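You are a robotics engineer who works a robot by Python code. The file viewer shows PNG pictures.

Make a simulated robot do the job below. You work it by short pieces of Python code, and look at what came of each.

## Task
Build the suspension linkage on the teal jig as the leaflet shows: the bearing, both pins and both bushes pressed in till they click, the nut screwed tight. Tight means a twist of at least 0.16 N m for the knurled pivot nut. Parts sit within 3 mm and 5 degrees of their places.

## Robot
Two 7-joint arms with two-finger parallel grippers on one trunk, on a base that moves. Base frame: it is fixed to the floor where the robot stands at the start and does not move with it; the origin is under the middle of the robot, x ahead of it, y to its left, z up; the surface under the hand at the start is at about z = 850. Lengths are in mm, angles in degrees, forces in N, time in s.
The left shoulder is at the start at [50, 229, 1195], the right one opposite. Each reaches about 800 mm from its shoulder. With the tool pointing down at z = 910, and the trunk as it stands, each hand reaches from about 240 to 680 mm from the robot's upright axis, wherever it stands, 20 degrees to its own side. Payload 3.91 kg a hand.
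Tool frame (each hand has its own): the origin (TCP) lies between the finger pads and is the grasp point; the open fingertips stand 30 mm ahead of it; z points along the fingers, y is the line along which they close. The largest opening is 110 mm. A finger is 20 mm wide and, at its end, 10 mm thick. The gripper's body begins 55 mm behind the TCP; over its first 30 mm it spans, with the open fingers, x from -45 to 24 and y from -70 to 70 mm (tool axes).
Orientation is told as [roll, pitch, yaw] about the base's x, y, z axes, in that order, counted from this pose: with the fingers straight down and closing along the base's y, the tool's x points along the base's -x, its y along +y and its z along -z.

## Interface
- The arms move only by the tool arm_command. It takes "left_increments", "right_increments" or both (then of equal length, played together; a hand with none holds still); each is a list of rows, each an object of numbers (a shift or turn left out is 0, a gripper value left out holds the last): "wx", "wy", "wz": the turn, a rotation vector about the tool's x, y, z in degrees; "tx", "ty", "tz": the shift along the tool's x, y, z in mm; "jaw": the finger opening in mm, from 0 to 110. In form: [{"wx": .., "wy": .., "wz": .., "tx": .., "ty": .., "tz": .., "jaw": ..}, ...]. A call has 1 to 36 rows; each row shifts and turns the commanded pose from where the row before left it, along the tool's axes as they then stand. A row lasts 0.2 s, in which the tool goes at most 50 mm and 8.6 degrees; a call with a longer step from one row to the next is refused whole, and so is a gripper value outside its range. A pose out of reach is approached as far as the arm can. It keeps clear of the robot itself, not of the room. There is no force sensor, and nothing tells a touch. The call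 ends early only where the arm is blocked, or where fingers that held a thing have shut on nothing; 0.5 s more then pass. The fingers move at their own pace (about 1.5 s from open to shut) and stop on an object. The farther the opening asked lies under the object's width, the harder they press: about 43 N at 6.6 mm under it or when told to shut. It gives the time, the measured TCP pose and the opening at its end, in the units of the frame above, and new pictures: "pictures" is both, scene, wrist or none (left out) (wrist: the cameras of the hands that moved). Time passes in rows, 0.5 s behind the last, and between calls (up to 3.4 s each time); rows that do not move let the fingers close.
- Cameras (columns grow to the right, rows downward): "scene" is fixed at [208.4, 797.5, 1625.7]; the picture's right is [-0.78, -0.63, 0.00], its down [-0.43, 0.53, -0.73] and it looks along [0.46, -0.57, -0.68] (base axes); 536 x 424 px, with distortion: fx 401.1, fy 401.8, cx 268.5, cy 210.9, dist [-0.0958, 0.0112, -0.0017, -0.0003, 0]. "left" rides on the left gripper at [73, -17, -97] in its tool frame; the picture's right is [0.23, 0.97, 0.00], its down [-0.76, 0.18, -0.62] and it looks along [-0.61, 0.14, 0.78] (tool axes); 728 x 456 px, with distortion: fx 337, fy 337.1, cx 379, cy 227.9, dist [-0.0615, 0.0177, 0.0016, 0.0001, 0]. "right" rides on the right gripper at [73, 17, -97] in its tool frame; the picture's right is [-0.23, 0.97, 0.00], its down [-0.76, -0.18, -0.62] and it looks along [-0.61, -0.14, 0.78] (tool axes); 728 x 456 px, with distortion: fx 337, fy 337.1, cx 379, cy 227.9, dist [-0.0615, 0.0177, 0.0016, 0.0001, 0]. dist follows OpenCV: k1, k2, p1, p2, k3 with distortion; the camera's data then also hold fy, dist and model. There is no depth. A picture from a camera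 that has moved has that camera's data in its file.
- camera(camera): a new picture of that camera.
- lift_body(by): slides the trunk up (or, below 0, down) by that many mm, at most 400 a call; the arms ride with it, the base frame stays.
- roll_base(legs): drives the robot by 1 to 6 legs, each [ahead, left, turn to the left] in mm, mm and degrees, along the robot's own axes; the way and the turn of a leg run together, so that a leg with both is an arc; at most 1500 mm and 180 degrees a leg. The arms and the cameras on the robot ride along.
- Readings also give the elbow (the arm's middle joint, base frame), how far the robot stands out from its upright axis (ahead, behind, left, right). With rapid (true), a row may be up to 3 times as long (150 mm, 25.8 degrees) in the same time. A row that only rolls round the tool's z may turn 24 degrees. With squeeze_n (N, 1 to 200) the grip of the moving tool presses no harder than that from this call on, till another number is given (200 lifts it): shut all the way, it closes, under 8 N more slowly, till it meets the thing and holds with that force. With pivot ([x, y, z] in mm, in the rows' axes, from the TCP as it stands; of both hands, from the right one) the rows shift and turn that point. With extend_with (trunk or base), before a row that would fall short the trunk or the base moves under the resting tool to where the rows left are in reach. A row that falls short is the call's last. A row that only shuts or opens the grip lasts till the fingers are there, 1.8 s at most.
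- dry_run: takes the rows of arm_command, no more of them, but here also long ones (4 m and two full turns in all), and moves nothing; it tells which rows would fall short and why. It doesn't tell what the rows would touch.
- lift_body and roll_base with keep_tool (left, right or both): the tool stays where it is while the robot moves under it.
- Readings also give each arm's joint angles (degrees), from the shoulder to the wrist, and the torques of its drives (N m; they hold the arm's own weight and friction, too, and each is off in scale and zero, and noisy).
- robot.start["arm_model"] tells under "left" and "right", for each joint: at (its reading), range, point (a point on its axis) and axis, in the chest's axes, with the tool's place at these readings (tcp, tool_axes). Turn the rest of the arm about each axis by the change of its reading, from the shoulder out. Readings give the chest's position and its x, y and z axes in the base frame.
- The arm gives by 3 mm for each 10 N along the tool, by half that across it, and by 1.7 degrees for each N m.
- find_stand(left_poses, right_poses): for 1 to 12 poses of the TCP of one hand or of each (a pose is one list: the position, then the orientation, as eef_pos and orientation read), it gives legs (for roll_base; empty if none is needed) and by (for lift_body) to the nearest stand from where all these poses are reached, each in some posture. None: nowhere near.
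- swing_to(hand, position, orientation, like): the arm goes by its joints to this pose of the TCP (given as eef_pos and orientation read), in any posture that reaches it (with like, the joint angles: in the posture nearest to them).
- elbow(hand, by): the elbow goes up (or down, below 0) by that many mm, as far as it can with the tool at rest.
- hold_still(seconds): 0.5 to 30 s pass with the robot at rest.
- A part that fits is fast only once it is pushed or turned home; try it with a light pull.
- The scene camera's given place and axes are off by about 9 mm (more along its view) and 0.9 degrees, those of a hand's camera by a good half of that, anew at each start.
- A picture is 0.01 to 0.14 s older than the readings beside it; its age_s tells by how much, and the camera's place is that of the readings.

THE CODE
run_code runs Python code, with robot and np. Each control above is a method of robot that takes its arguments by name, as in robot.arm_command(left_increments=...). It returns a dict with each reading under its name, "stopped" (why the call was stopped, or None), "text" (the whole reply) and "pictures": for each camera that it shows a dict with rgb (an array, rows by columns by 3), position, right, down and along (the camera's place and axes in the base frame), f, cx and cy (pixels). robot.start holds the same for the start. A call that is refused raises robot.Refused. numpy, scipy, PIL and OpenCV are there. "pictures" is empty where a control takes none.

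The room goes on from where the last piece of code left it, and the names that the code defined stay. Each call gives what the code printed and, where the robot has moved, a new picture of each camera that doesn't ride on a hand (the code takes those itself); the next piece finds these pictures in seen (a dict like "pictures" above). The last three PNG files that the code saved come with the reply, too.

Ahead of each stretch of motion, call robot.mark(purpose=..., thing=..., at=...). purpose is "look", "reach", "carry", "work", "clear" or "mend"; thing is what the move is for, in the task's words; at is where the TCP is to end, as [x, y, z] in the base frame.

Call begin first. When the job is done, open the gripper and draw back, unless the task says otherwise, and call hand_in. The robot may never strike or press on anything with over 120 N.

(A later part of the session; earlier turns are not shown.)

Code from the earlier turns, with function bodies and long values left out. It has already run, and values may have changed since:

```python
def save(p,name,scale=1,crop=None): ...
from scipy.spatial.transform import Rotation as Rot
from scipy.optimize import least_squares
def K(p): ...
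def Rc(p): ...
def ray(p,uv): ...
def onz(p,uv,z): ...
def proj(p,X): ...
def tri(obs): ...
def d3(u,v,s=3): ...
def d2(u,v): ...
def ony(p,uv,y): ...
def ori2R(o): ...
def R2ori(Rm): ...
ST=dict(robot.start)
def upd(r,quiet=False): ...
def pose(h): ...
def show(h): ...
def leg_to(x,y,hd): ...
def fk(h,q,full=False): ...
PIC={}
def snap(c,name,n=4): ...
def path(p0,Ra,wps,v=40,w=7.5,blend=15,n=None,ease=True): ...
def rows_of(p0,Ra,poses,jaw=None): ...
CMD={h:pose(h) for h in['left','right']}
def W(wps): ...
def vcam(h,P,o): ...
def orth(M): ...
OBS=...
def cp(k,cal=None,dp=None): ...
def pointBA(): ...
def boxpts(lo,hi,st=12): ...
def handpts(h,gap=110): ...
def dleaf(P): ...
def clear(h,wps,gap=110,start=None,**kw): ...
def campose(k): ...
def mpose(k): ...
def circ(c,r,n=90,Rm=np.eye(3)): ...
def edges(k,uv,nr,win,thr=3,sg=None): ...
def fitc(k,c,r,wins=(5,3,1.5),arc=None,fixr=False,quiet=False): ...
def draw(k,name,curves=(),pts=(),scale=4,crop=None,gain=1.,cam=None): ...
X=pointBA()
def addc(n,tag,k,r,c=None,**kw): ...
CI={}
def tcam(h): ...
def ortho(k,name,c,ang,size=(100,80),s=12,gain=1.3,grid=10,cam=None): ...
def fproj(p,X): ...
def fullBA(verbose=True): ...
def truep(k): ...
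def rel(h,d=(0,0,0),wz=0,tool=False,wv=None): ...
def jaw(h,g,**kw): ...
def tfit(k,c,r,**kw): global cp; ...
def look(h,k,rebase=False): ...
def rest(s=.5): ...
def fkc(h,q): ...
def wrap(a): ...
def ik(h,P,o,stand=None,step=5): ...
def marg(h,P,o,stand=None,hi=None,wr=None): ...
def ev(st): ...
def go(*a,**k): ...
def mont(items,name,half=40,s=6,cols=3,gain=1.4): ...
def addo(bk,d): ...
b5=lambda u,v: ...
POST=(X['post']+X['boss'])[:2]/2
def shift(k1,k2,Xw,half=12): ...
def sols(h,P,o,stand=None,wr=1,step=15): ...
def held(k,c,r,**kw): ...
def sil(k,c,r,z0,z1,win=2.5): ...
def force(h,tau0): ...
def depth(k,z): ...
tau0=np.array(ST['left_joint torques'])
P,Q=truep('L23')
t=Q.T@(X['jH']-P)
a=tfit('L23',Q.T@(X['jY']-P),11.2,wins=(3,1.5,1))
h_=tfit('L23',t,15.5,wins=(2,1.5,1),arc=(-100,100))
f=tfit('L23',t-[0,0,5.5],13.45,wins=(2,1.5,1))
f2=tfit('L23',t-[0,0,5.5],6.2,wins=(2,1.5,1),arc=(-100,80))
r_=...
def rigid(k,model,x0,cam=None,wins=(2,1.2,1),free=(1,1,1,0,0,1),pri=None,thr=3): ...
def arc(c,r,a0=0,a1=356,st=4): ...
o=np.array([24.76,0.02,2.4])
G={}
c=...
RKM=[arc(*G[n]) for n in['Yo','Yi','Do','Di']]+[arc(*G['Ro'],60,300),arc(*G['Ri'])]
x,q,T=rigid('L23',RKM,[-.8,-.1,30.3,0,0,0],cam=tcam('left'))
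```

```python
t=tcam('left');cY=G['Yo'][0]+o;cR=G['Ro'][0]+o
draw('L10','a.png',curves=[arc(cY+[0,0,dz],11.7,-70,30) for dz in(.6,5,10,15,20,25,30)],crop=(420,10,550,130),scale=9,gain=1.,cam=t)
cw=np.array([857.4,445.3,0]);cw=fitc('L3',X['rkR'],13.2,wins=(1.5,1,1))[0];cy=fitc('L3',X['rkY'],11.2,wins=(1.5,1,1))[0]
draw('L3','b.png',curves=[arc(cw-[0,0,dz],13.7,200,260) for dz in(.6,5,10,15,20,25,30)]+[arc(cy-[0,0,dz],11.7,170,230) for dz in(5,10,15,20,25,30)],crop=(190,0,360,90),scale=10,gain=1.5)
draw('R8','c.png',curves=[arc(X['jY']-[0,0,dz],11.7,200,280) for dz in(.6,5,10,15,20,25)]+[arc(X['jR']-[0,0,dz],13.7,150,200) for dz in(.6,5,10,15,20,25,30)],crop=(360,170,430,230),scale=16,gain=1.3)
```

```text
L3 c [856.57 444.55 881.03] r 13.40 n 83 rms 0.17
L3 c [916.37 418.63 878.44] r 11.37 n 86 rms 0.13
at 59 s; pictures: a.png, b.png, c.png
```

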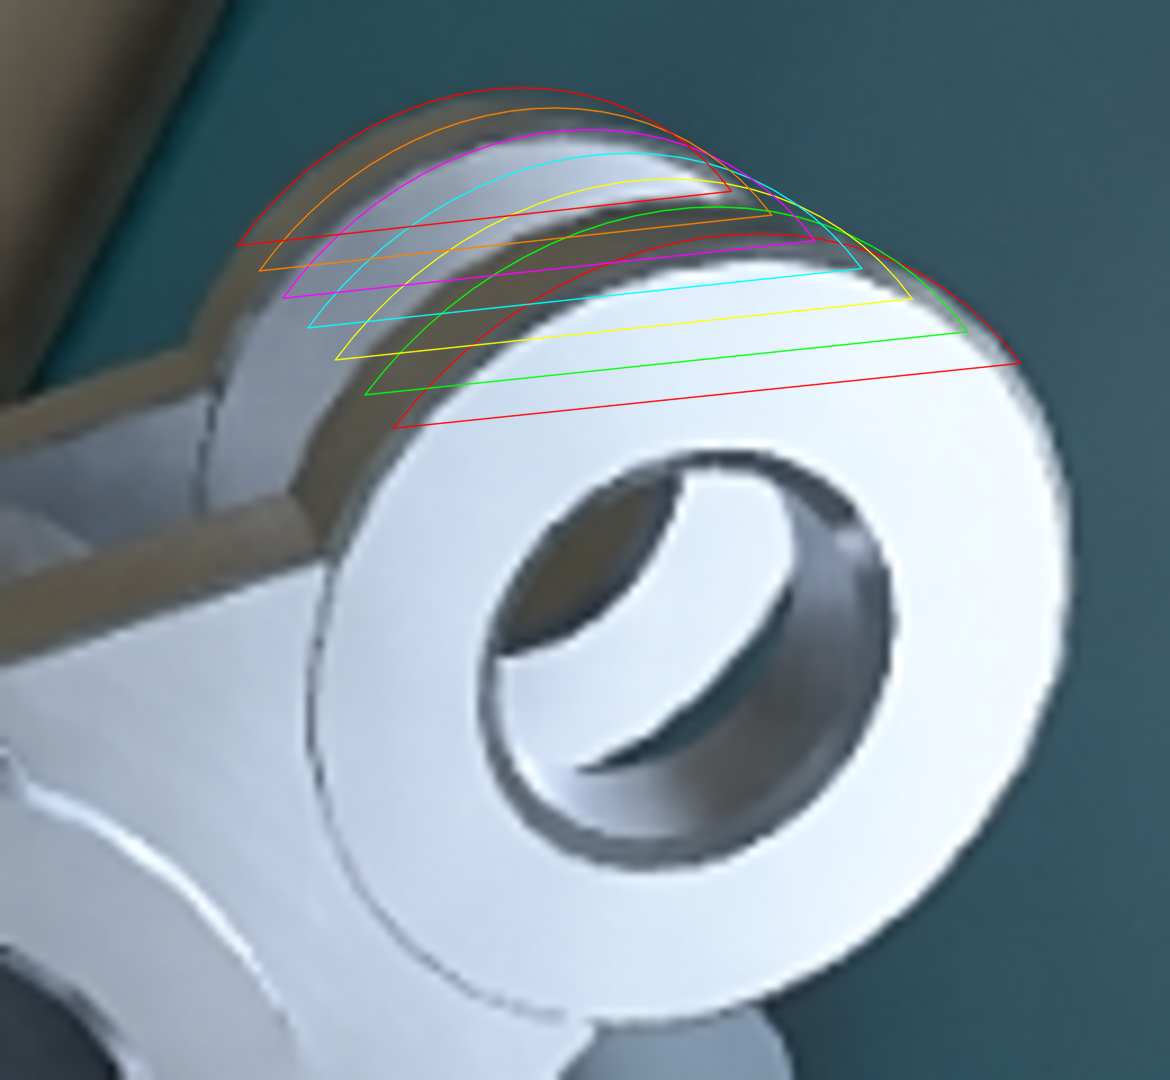

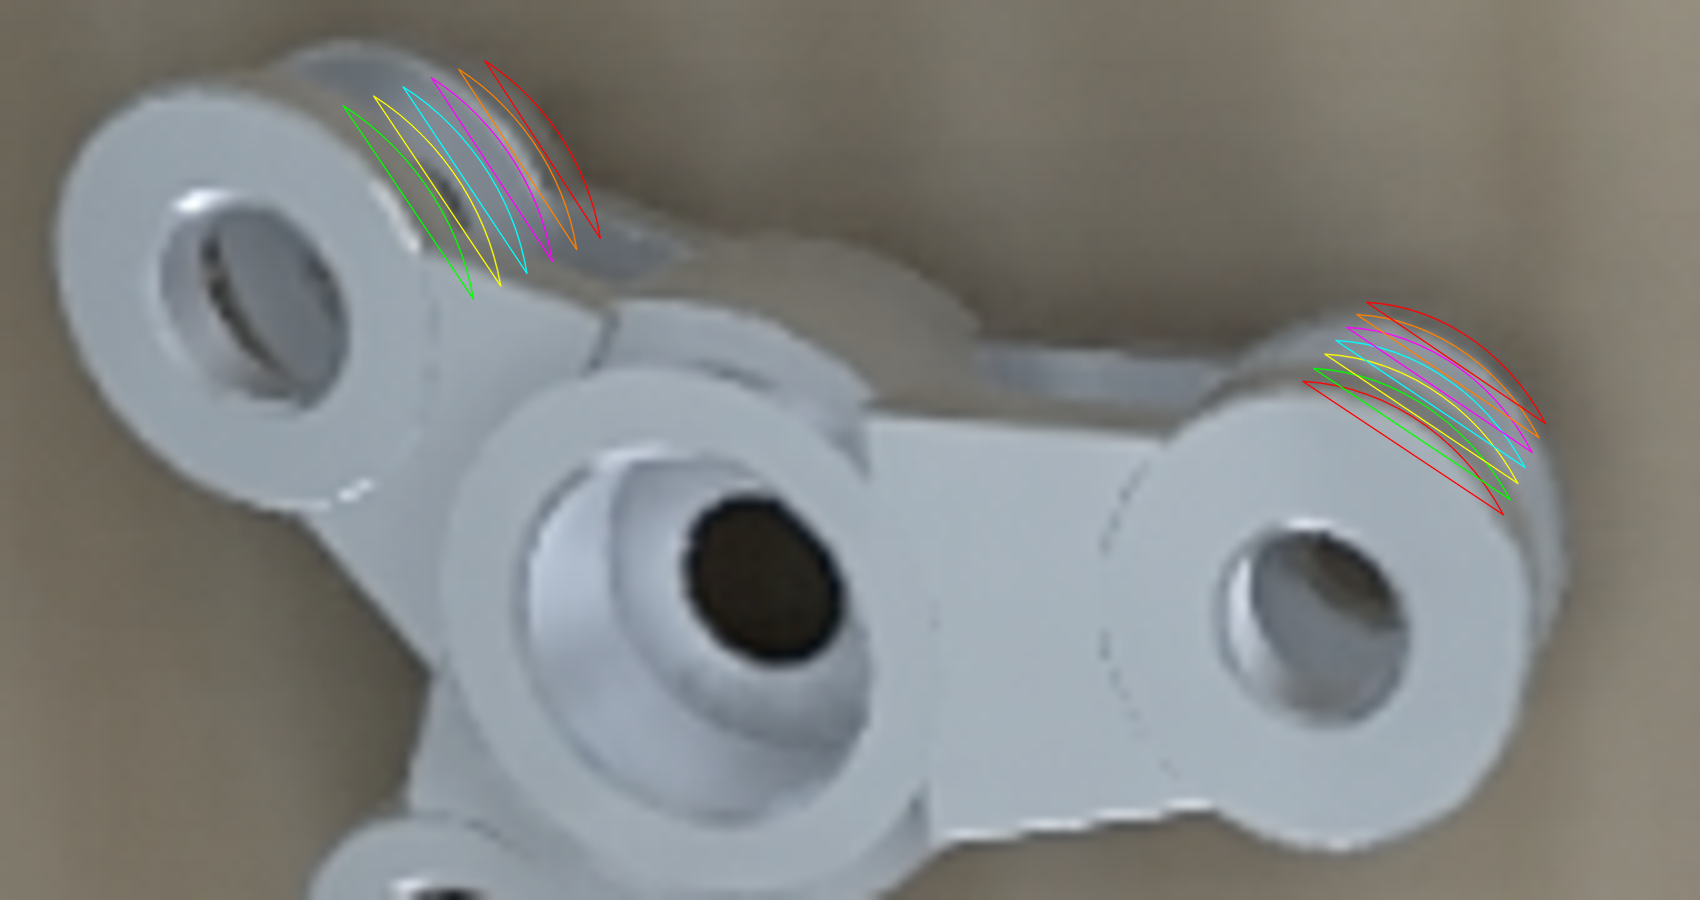

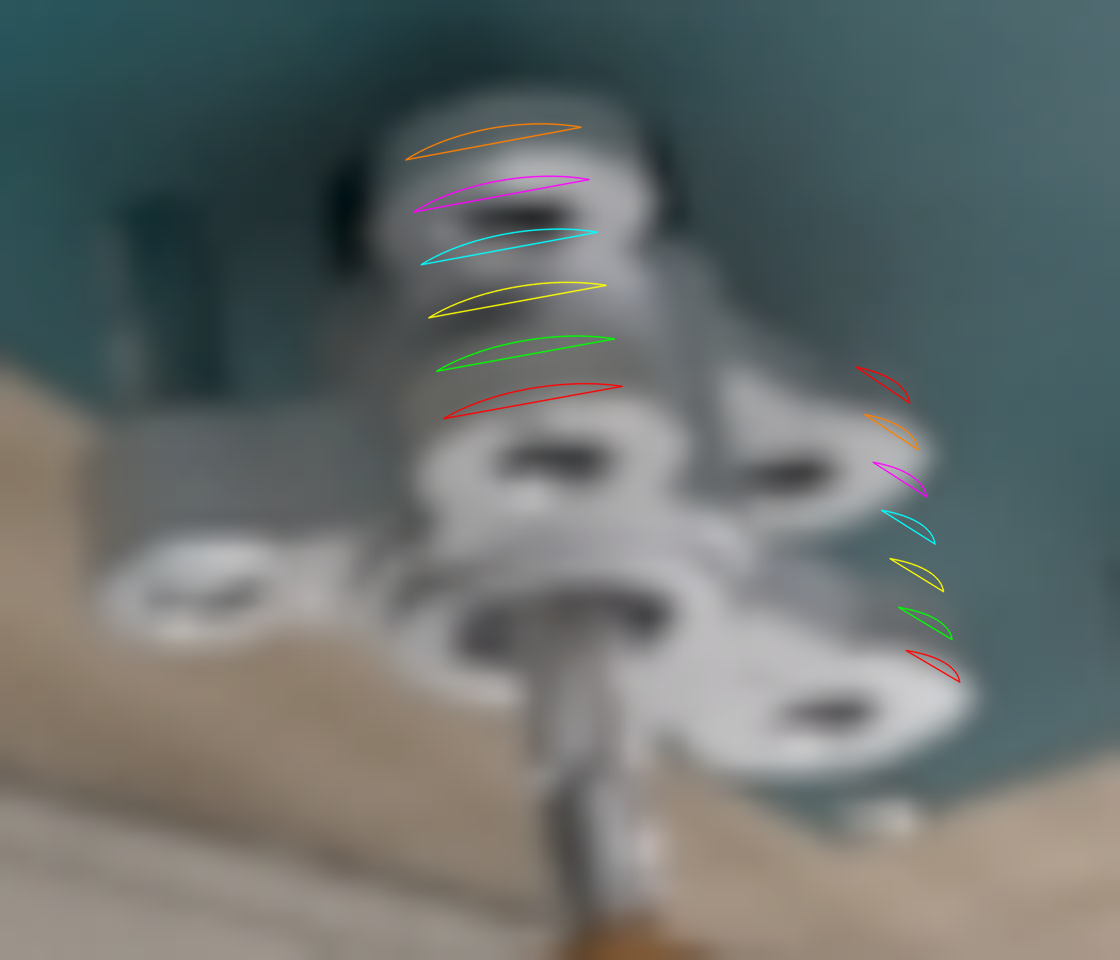

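```python
CMD['left']=(CMD['left'][0]+[-.6,-.5,.3],Rot.from_rotvec([.2,0,.1],degrees=True).as_matrix()@CMD['left'][1])
def dirv(a):return np.array([np.cos(np.radians(a)),np.sin(np.radians(a)),0])
gR=X['redS']+45*dirv(256.5)
w1=[([613,16,975],[0,0,94]),([690,200,975],[0,0,170]),([gR[0]+12,gR[1]-5,925],[0,0,256.5])];w2=[([gR[0],gR[1],883],[0,0,256.5])]
w3=[([gR[0]+5,gR[1]-5,925],[0,0,256.5]),([670,230,960],[0,0,170]),([606,128,945],[0,0,94]),([606,128,918],[0,0,94]),([608,98,918],[0,0,94])]
clear('left',w1,gap=48,blend=25);go(left=w1+w2,dry=True,blend=25);go(left=w1+w2+w3,dry=True,n=36,blend=5)
sols('left',[gR[0],gR[1],883],[0,0,256.5],step=10)
```

```text
leaflet 55 other hand 204 zmin 895.0
26 rows every row is in reach
36 rows every row is in reach
[ -47.   22.   59.  132. -128.  107.  113.] 8 [396. 535. 995.]
[ -56.   26.   58.  132. -123.  100.  118.] 10 [ 406.  562. 1032.]
[ 167.   50.  111.  132. -138.    4. -165.] 3 [ 632.  391. 1373.]
[154.  46. 116. 132. 119.   7. -59.] 12 [ 646.  346. 1372.]
[143.  42. 119. 132. 105.  16. -40.] 12 [ 657.  301. 1363.]
[133.  37. 121. 132. 103.  25. -34.] 12 [ 663.  257. 1348.]
[124.  33. 122. 132. 103.  34. -30.] 12 [ 666.  216. 1325.]
[115.  28. 123. 132. 104.  43. -26.] 12 [ 664.  178. 1297.]
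[107.  23. 122. 132. 106.  52. -23.] 12 [ 658.  145. 1263.]
[ 98.  18. 120. 132. 108.  61. -20.] 12 [ 648.  119. 1226.]
[ 90.  14. 118. 132. 110.  69. -16.] 12 [ 635.   99. 1185.]
[ 82.  10. 116. 132. 113.  78. -13.] 12 [ 618.   86. 1143.]
[ 74.   6. 113. 132. 116.  86.  -9.] 12 [ 598.   81. 1100.]
[ 65.   3. 109. 132. 120.  95.  -5.] 12 [ 577.   84. 1059.]
[ 57.   0. 105. 132. 124. 103.   0.] 12 [ 553.   95. 1019.]
[ 48.  -2. 100. 132. 130. 110.   6.] 5 [529. 113. 983.]
[ 107.  144. -122.  132. -115.   84.  127.] 3 [ 436.  595. 1115.]
[  97.  139. -120.  132. -112.   75.  131.] 8 [ 456.  600. 1158.]
[  86.  135. -117.  132. -109.   66.  134.] 12 [ 478.  597. 1199.]
[  74.  131. -113.  132. -107.   58.  137.] 12 [ 501.  586. 1239.]
[  61.  128. -107.  132. -105.   49.  140.] 12 [ 525.  568. 1275.]
[  46.  126. -100.  132. -104.   40.  144.] 12 [ 549.  543. 1307.]
[  31.  125.  -91.  132. -103.   31.  147.] 12 [ 572.  512. 1333.]
[  15.  126.  -83.  132. -103.   22.  152.] 12 [ 594.  475. 1354.]
[   0.  127.  -75.  132. -108.   13.  161.] 11 [ 615.  435. 1367.]
[ -13.  130.  -69.  132. -138.    4. -165.] 7 [ 632.  391. 1373.]
[-26. 134. -64. 132. 119.   7. -59.] 12 [ 646.  346. 1372.]
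[-37. 138. -61. 132. 105.  16. -40.] 9 [ 657.  301. 1363.]
[-47. 143. -59. 132. 103.  25. -34.] 4 [ 663.  257. 1348.]
at 59 s; pictures: scene
```

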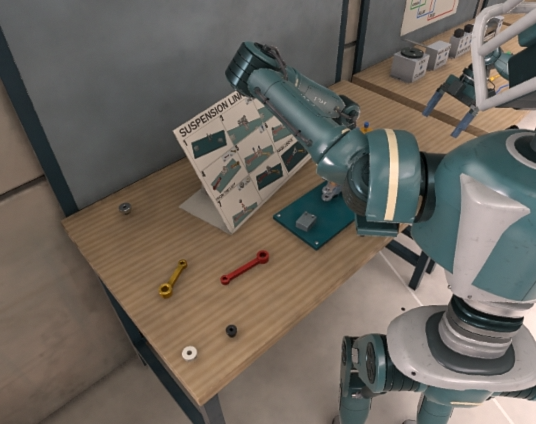

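```python
CYL=dict(post=(*POST,5,938.5),hub=(*POST,19,913.5),R=(611.3,53.6,14,907.5),Y=(595.3,-10.3,12,905),D=(636.5,-7.1,11,901),bush1=(475.2,89.9,13,870))
def cyld(h,wps,gap,extra=None,start=None,**kw):
    hp=np.r_[boxpts([-10,gap/2,-55],[10,gap/2+12,30],3),boxpts([-10,-gap/2-12,-55],[10,-gap/2,30],3),boxpts([-10,gap/2,-55],[10,gap/2+17,2],4),boxpts([-10,-gap/2-17,-55],[10,-gap/2,2],4)]
    if extra is not None:hp=np.r_[hp,extra]
    P=np.concatenate([P+hp@Q.T for P,Q in path(*(start or CMD[h]),W(wps),n=150,**kw)])
    print({n:round(float(np.hypot(np.maximum(np.hypot(P[:,0]-x,P[:,1]-y)-r,0),np.maximum(P[:,2]-z,0)).min()),1) for n,(x,y,r,z) in CYL.items()})
w1=[([613,16,980],[0,0,94]),([690,200,975],[0,0,170]),([gR[0]+8,gR[1]-3,925],[0,0,256.5])]
cyld('left',w1,48,blend=15)
robot.mark(purpose='reach',thing='red link',at=[float(gR[0]),float(gR[1]),883])
go(left=w1,blend=15,w=8.3)
save(look('left','L24'),'l.png',2);print(ST['left_elbow'])
```

```text
{'post': 14.9, 'hub': 4.4, 'R': 23.5, 'Y': 5.0, 'D': 8.9, 'bush1': 116.1}
left [647.9, 376.0, 922.6] [0.0, 0.0, -103.3] gap 47.8 q [-52.7, 28.7, 64.8, 134.1, -117.2, 108.4, 119.4] tau [-2.85, 5.63, 3.55, 3.53, -0.08, 0.03, 0.0]
  err [ 0.34  1.5  -2.4 ] [0.  0.  0.2] rows 23 t 63.8
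L24 [648.21 376.04 922.93] [  -0.     -0.02 -103.27] minus cmd [ 0.64  1.53 -2.07]
[424.2, 557.3, 1028.5]
at 64 s; pictures: scene, l.png
```

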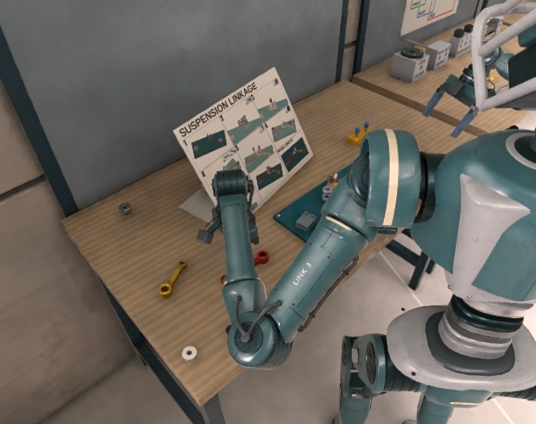

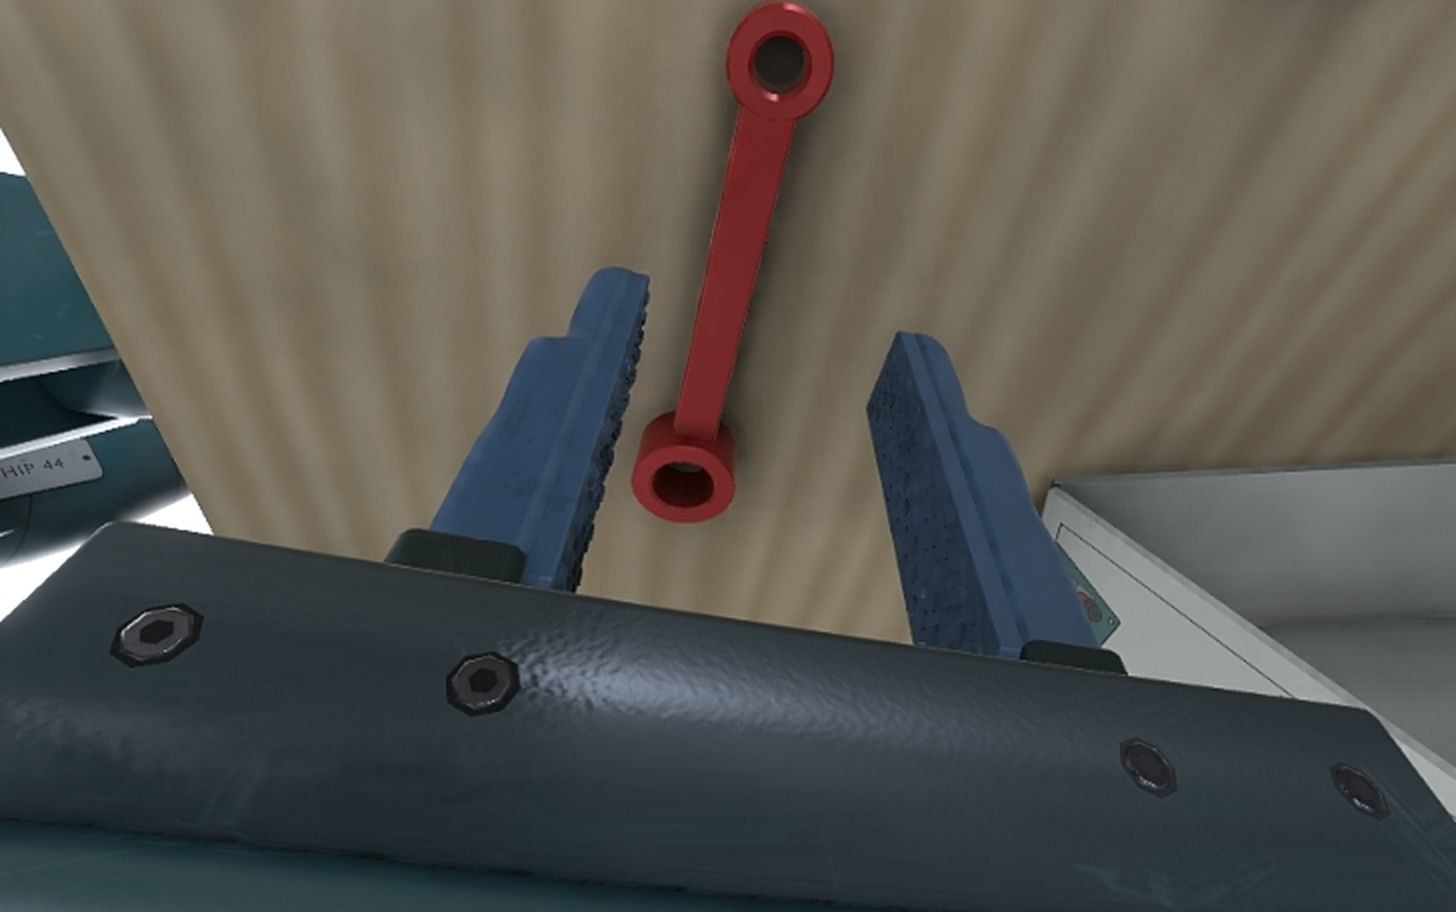

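```python
OBS['redS']['L24']=d2(780,62);OBS['redB']['L24']=d2(684,483)
qs=[addc(n,t,'L24',r,c=onz(cp('L24'),OBS[n]['L24'],X[n][2]),wins=(2,1.5,1)) for n,t,r in[('redS','o',10.4),('redS','i',6.3),('redB','o',14.6),('redB','i',9.7)]]
print(X['redS'],X['redB'])
go(left=[([gR[0],gR[1]-.5,883.5],[0,0,256.4])],v=20,jl=30);rest()
look('left','L25');P,Q=truep('L25')
OBS['redS']['L25']=proj(cp('L25'),X['redS']);OBS['redB']['L25']=proj(cp('L25'),X['redB'])
qs=[addc(n,t,'L25',r,wins=(3,1.5,1)) for n,t,r in[('redS','o',10.4),('redS','i',6.3),('redB','o',14.6),('redB','i',9.7)]]
a=tfit('L25',Q.T@(X['redS']-P),6.3,wins=(3,1.5,1));b=tfit('L25',Q.T@(X['redB']-P),14.6,wins=(3,1.5,1))
draw('L25','l.png',pts=qs,crop=(250,0,520,320),scale=3.5,gain=1.3)
```

```text
L24 c [650.66 422.68 863.44] r 10.26 n 73 rms 0.13
L24 c [650.72 422.11 863.44] r 6.29 n 88 rms 0.05
L24 c [624.94 315.51 867.63] r 14.92 n 80 rms 0.11
L24 c [624.89 315.82 867.63] r 8.89 n 90 rms 0.10
[650.07 421.26 863.44] [624.46 314.34 867.63]
left [640.4, 379.3, 883.7] [0.0, 0.0, -103.3] gap 29.7 q [-54.1, 25.4, 58.2, 132.1, -123.1, 101.4, 117.1] tau [-3.13, 5.12, 3.46, 4.24, -0.03, -0.08, 0.0]
  err [0.84 2.3  0.2 ] [0.  0.  0.3] rows 4 t 65.0
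L25 [640.35 378.75 883.73] [   0.04    0.03 -103.3 ] minus cmd [0.79 1.75 0.23]
L25 c [649.66 422.05 863.44] r 10.33 n 50 rms 0.09
L25 c [650.16 421.93 863.44] r 6.01 n 57 rms 0.09
L25 c [624.16 315.41 867.63] r 14.59 n 41 rms 0.14
L25 c [623.87 315.33 867.63] r 8.88 n 64 rms 0.12
L25 c [44.26 -0.42 20.3 ] r 6.01 n 56 rms 0.09
L25 c [-65.35  -1.2   16.06] r 14.59 n 45 rms 0.16
at 66 s; pictures: scene, l.png
```

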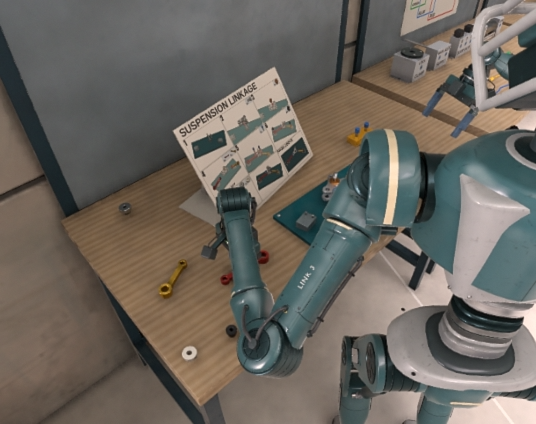

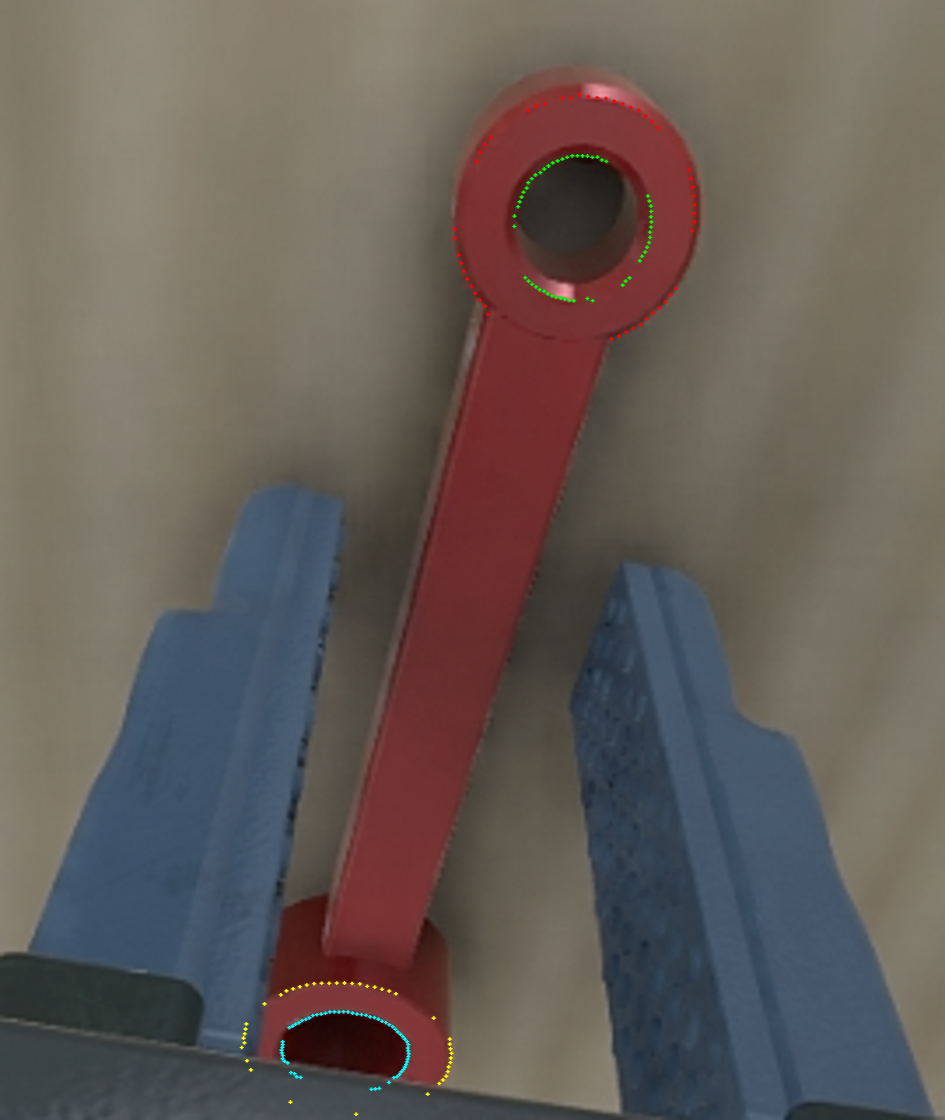

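```python
for kk in [k for k in CI if k[2]=='L25']:CI.pop(kk)
OBS['redS'].pop('L25');OBS['redB'].pop('L25');CI.pop(('redB','i','L24'))
jaw('left',0);look('left','L26')
a=tfit('L26',[44.3,0,20.3],6.3,wins=(3,1.5,1));b=tfit('L26',[-65.4,0,16.1],14.6,wins=(2,1.5,1),arc=(-25,25),fixr=True)
robot.mark(purpose='carry',thing='red link',at=[608,98,917])
hv=X['jR']+74.3*dirv(94)
w3=[([gR[0]+5,gR[1]-8,935],[0,0,256.5]),([675,230,960],[0,0,170]),([hv[0]+5,hv[1]+3,950],[0,0,96]),([hv[0],hv[1],932],[0,0,94])]
LK=boxpts([-80,-15,15],[55,15,34],4)
clear('left',w3,gap=14,blend=12);cyld('left',w3,14,LK,blend=12);print(min(dleaf(P+LK@Q.T) for P,Q in path(*CMD['left'],W(w3),n=80,blend=12)))
```

```text
left [640.3, 379.1, 883.9] [0.0, 0.0, -103.7] gap 11.1 q [-54.2, 25.4, 58.2, 132.2, -123.1, 101.3, 116.8] tau [-3.06, 5.25, 3.4, 3.78, 0.0, 0.04, 0.0]
L26 [640.76 378.71 883.91] [   0.03   -0.   -103.63] minus cmd [1.2  1.71 0.41]
L26 c [44.64  0.04 20.3 ] r 6.36 n 84 rms 0.05
L26 c [-63.42  -3.43  16.1 ] r 14.60 n 1 rms 0.00
leaflet 58 other hand 304 zmin 859.8
{'post': 53.6, 'hub': 39.6, 'R': 5.0, 'Y': 69.7, 'D': 70.4, 'bush1': 107.4}
48.882329591937285
at 66 s; pictures: scene
```

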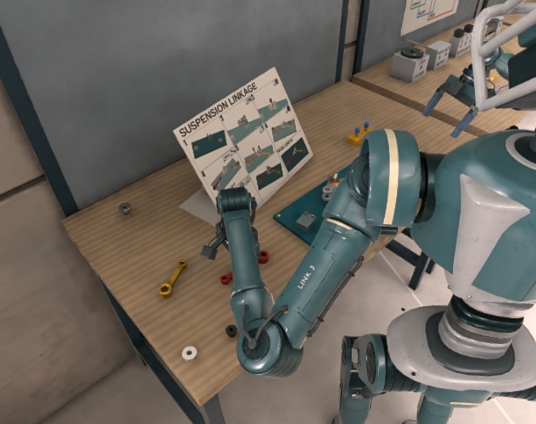

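```python
go(left=w3,blend=12,w=8.3);rest()
look('left','L27');a=tfit('L27',[44.6,0,20.3],6.3,wins=(3,1.5,1))
def seg(a,b,n=30):return np.linspace(np.array(a,float),np.array(b,float),n)
draw('L27','l.png',curves=[circ(X['jR'],13.2),circ(X['Rp1'],3),circ(X['Rp2'],3),np.array([X['Rc%d'%i] for i in(1,2,3,4)]),circ(X['sFL'],4),circ(X['sNL'],4),circ(X['bush1'],12.5)],scale=2)
save(look('right','R12'),'r.png',9,(355,160,485,260))
```

```text
left [605.5, 127.7, 930.9] [0.2, 0.0, 93.9] gap 11.1 q [-50.0, 104.1, 29.4, 133.3, -98.1, 68.1, 25.1] tau [6.01, 5.93, 4.22, 1.22, 0.05, 0.15, -0.01]
  err [-0.52  0.38 -1.1 ] [-0.01  0.2  -0.1 ] rows 23 t 71.4
L27 [605.96 128.01 931.87] [ 0.17  0.08 93.99] minus cmd [-0.05  0.69 -0.13]
L27 c [44.62 -0.13 20.3 ] r 6.34 n 90 rms 0.04
R12 [ 440.56 -261.97 1049.33] [  0.22 -31.8   61.69] minus cmd [-0.23  1.05 -0.  ]
at 72 s; pictures: scene, l.png, r.png
```

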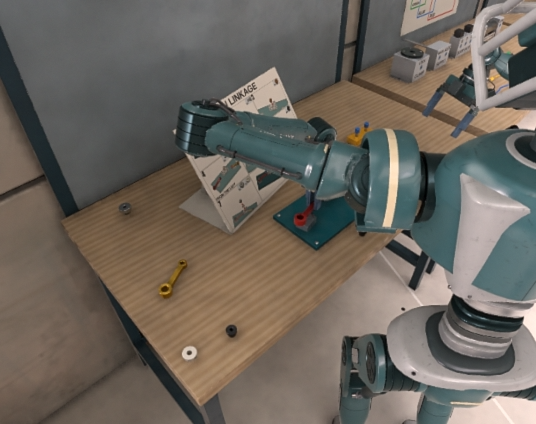

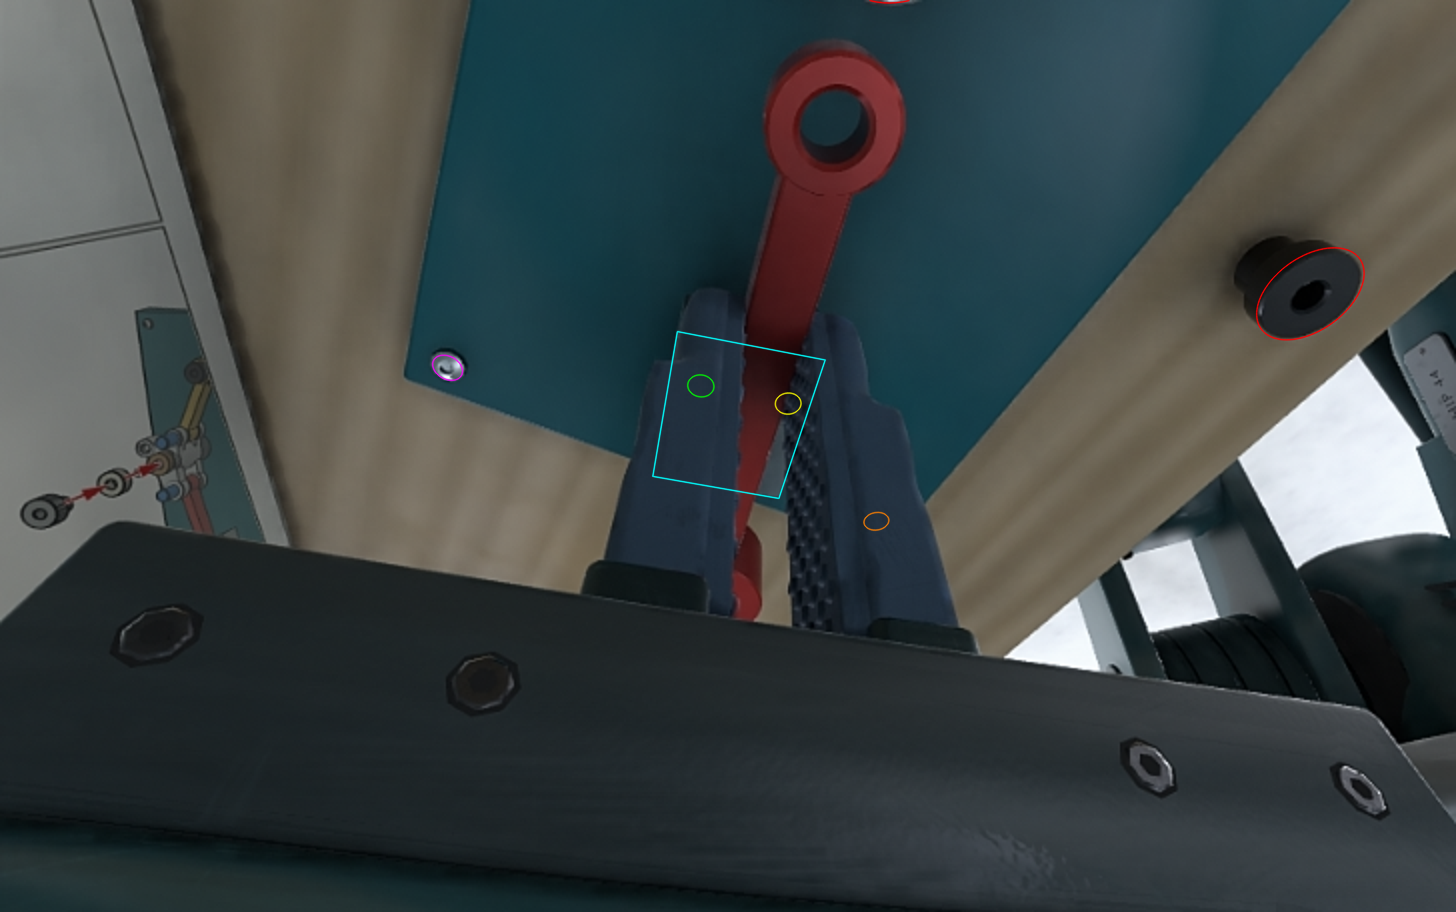

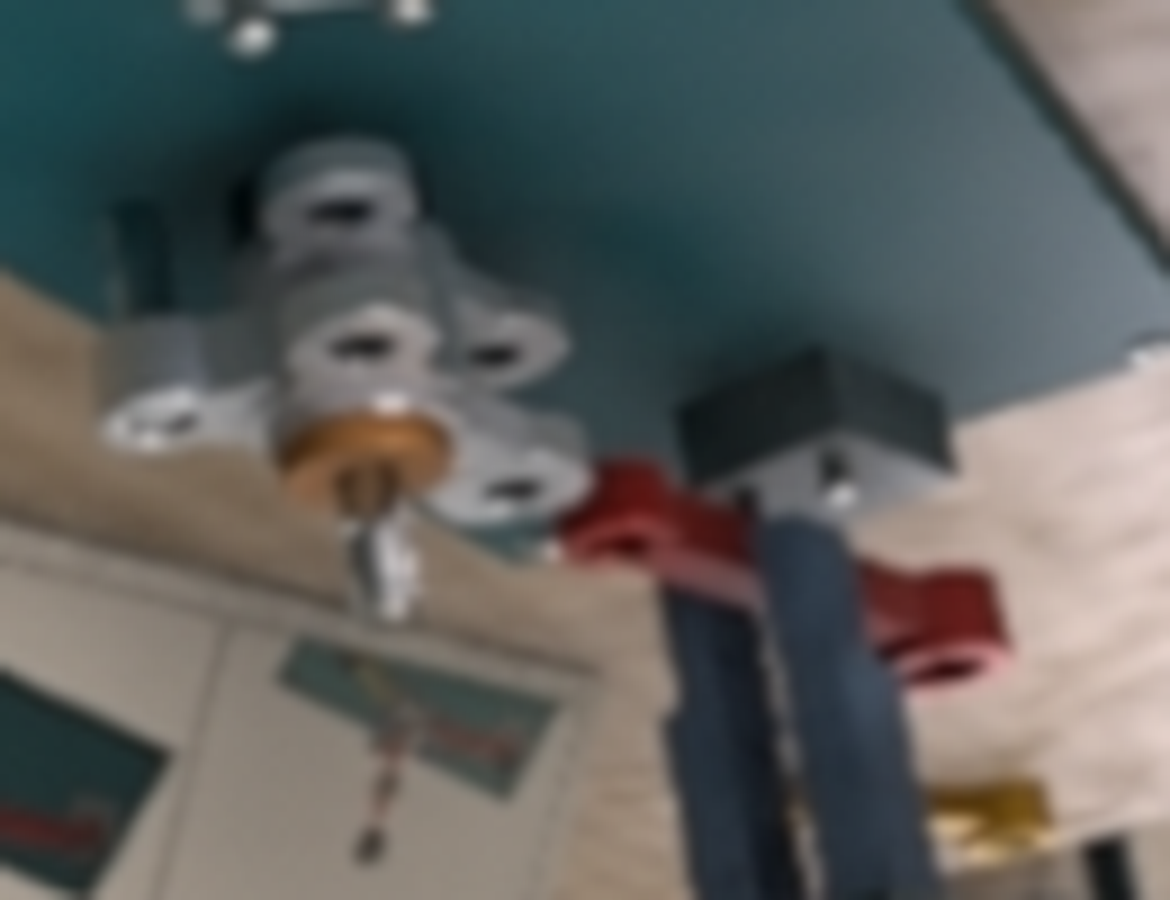

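```python
u=dirv(274)
go(left=[rel('left',[0,0,-13.3]),rel('left',u*3+[0,0,-13.3])],v=6,blend=0)
look('left','L28');a=tfit('L28',[44.6,-.1,20.3],6.3,wins=(3,1.5,1))
if abs(a[0][0]-44.62)<.15 and abs(mpose('L28')[0][2]-918.7)<1:
    go(left=[rel('left',u*20)],v=6);rest();look('left','L28');a=tfit('L28',[44.6,-.1,20.3],6.3,wins=(2,1.5,1))
q=fitc('L28',X['jR'],13.1,wins=(3,1.5,1));q2=fitc('L28',X['jR'],6.2,wins=(3,1.5,1))
P,Q=truep('L28');print('eye',P+Q@[44.62,-.13,20.3])
draw('L28','l.png',pts=[q[2],q2[2]],crop=(280,0,540,200),scale=4)
save(look('right','R13'),'r.png',9,(355,160,485,260))
```

```text
left [606.3, 125.2, 918.5] [0.1, 0.0, 94.0] gap 11.1 q [-48.7, 108.9, 24.0, 132.1, -98.5, 62.2, 26.9] tau [5.86, 5.89, 4.19, 0.77, 0.01, -0.05, -0.03]
  err [ 0.07  0.87 -0.2 ] [-0.01  0.1   0.  ] rows 5 t 73.3
L28 [605.99 124.77 918.41] [ 0.11  0.05 94.02] minus cmd [-0.23  0.44 -0.29]
L28 c [44.61 -0.15 20.3 ] r 6.34 n 90 rms 0.03
left [608.0, 105.4, 917.6] [0.3, 0.1, 94.1] gap 11.1 q [-51.9, 114.2, 26.9, 129.0, -95.4, 59.3, 27.6] tau [6.7, 5.57, 4.23, -0.64, -0.25, 0.04, -0.05]
  err [ 0.38  1.02 -1.1 ] [-0.12  0.29  0.1 ] rows 5 t 74.5
L28 [608.71 105.12 918.14] [ 0.26  0.09 94.12] minus cmd [ 1.09  0.74 -0.56]
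L28 c [44.51 -0.21 20.3 ] r 6.46 n 27 rms 0.08
L28 c [610.96  53.22 907.  ] r 13.33 n 61 rms 0.07
L28 c [610.71  53.32 907.  ] r 6.17 n 90 rms 0.03
eye [611.96  60.59 897.9 ]
R13 [ 440.37 -262.02 1049.38] [  0.26 -31.85  61.64] minus cmd [-0.43  1.    0.06]
at 75 s; pictures: scene, l.png, r.png
```

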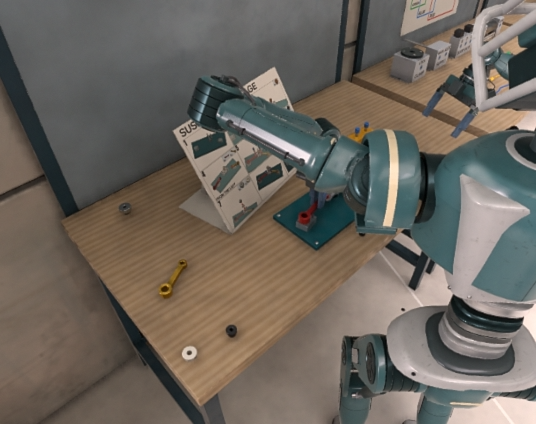

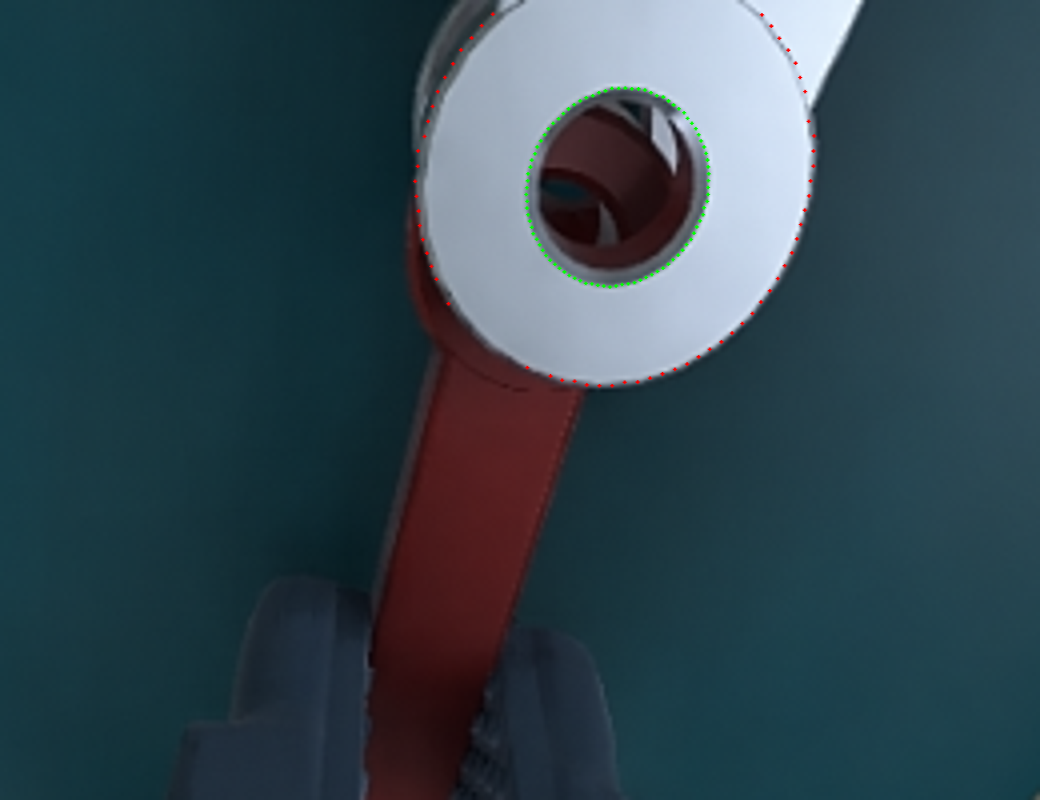

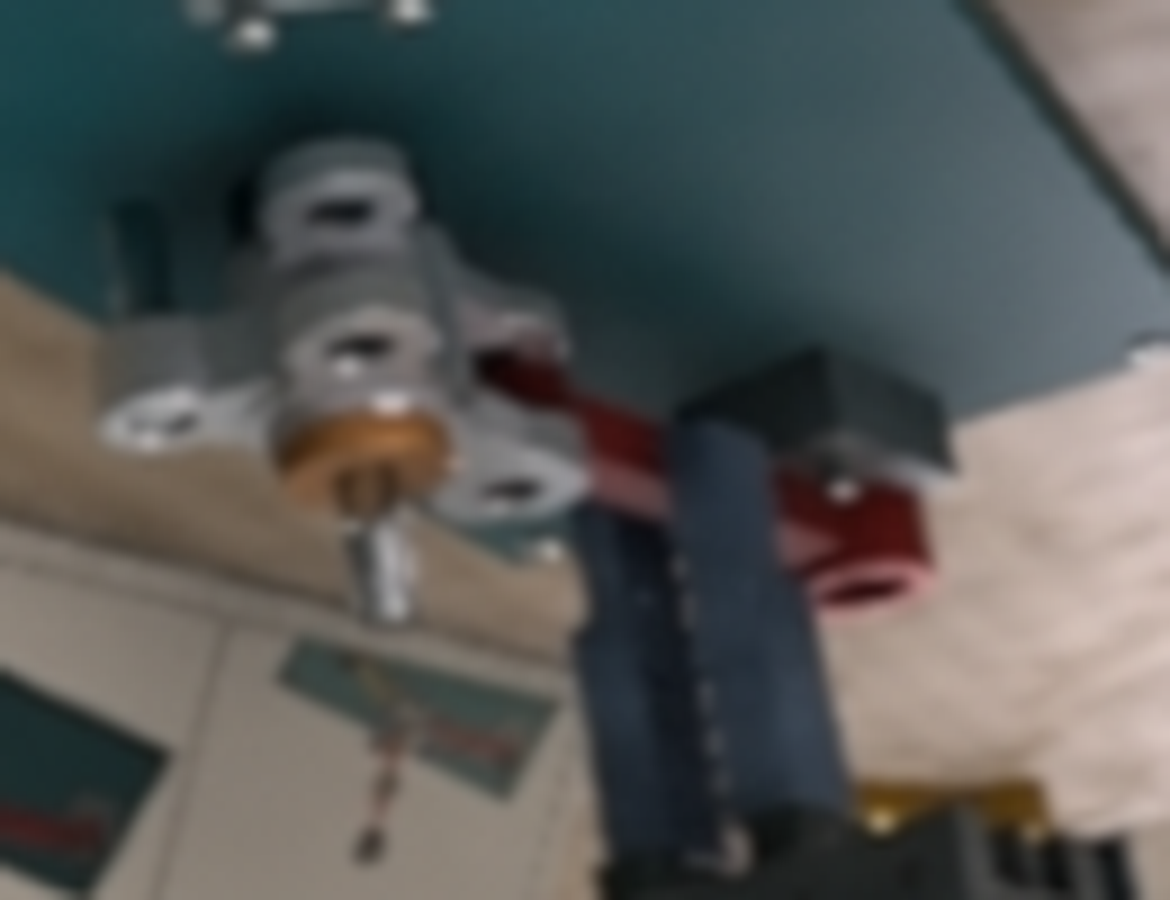

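```python
go(left=[rel('left',[-1.1,-6.5,-.2]),rel('left',[-1.1,-7.25,-1.2])],v=3,blend=0);rest();look('left','L29')
def eyecheck(k,j,te):
    P,Q=truep(k);h=tfit(k,Q.T@(X[j]-P),6.2,wins=(3,1.5,1));e=tfit(k,te,6.3,wins=(2,1.5,1),fixr=True);d=h[0]-te;d[2]=0;print('need (world)',Q@d)
    c=np.round(proj(tcam('left'),te)).astype(int);draw(k,'l.png',curves=[arc(te,6.3),arc([*h[0][:2],te[2]],6.3)],crop=(c[0]-60,max(0,c[1]-60),c[0]+70,c[1]+70),scale=8,gain=1.6,cam=tcam('left'));return Q@d
teR=np.array([44.62,-.14,20.3]);need=eyecheck('L29','jR',teR)
```

```text
left [607.2, 98.2, 917.2] [0.2, 0.1, 94.1] gap 11.1 q [-51.8, 117.9, 25.7, 128.2, -94.3, 56.5, 28.8] tau [6.73, 5.67, 4.2, -0.29, 0.05, -0.07, -0.06]
  err [ 0.68  1.07 -0.3 ] [-0.11  0.19  0.1 ] rows 5 t 76.3
L29 [606.92  97.7  916.78] [ 0.09  0.12 94.  ] minus cmd [ 0.4   0.58 -0.72]
L29 c [44.63 -0.49  9.86] r 6.15 n 90 rms 0.03
L29 c [45.09 -0.07 20.3 ] r 6.30 n 36 rms 0.09
need (world) [ 0.35  0.02 -0.  ]
at 77 s; pictures: scene, l.png
```

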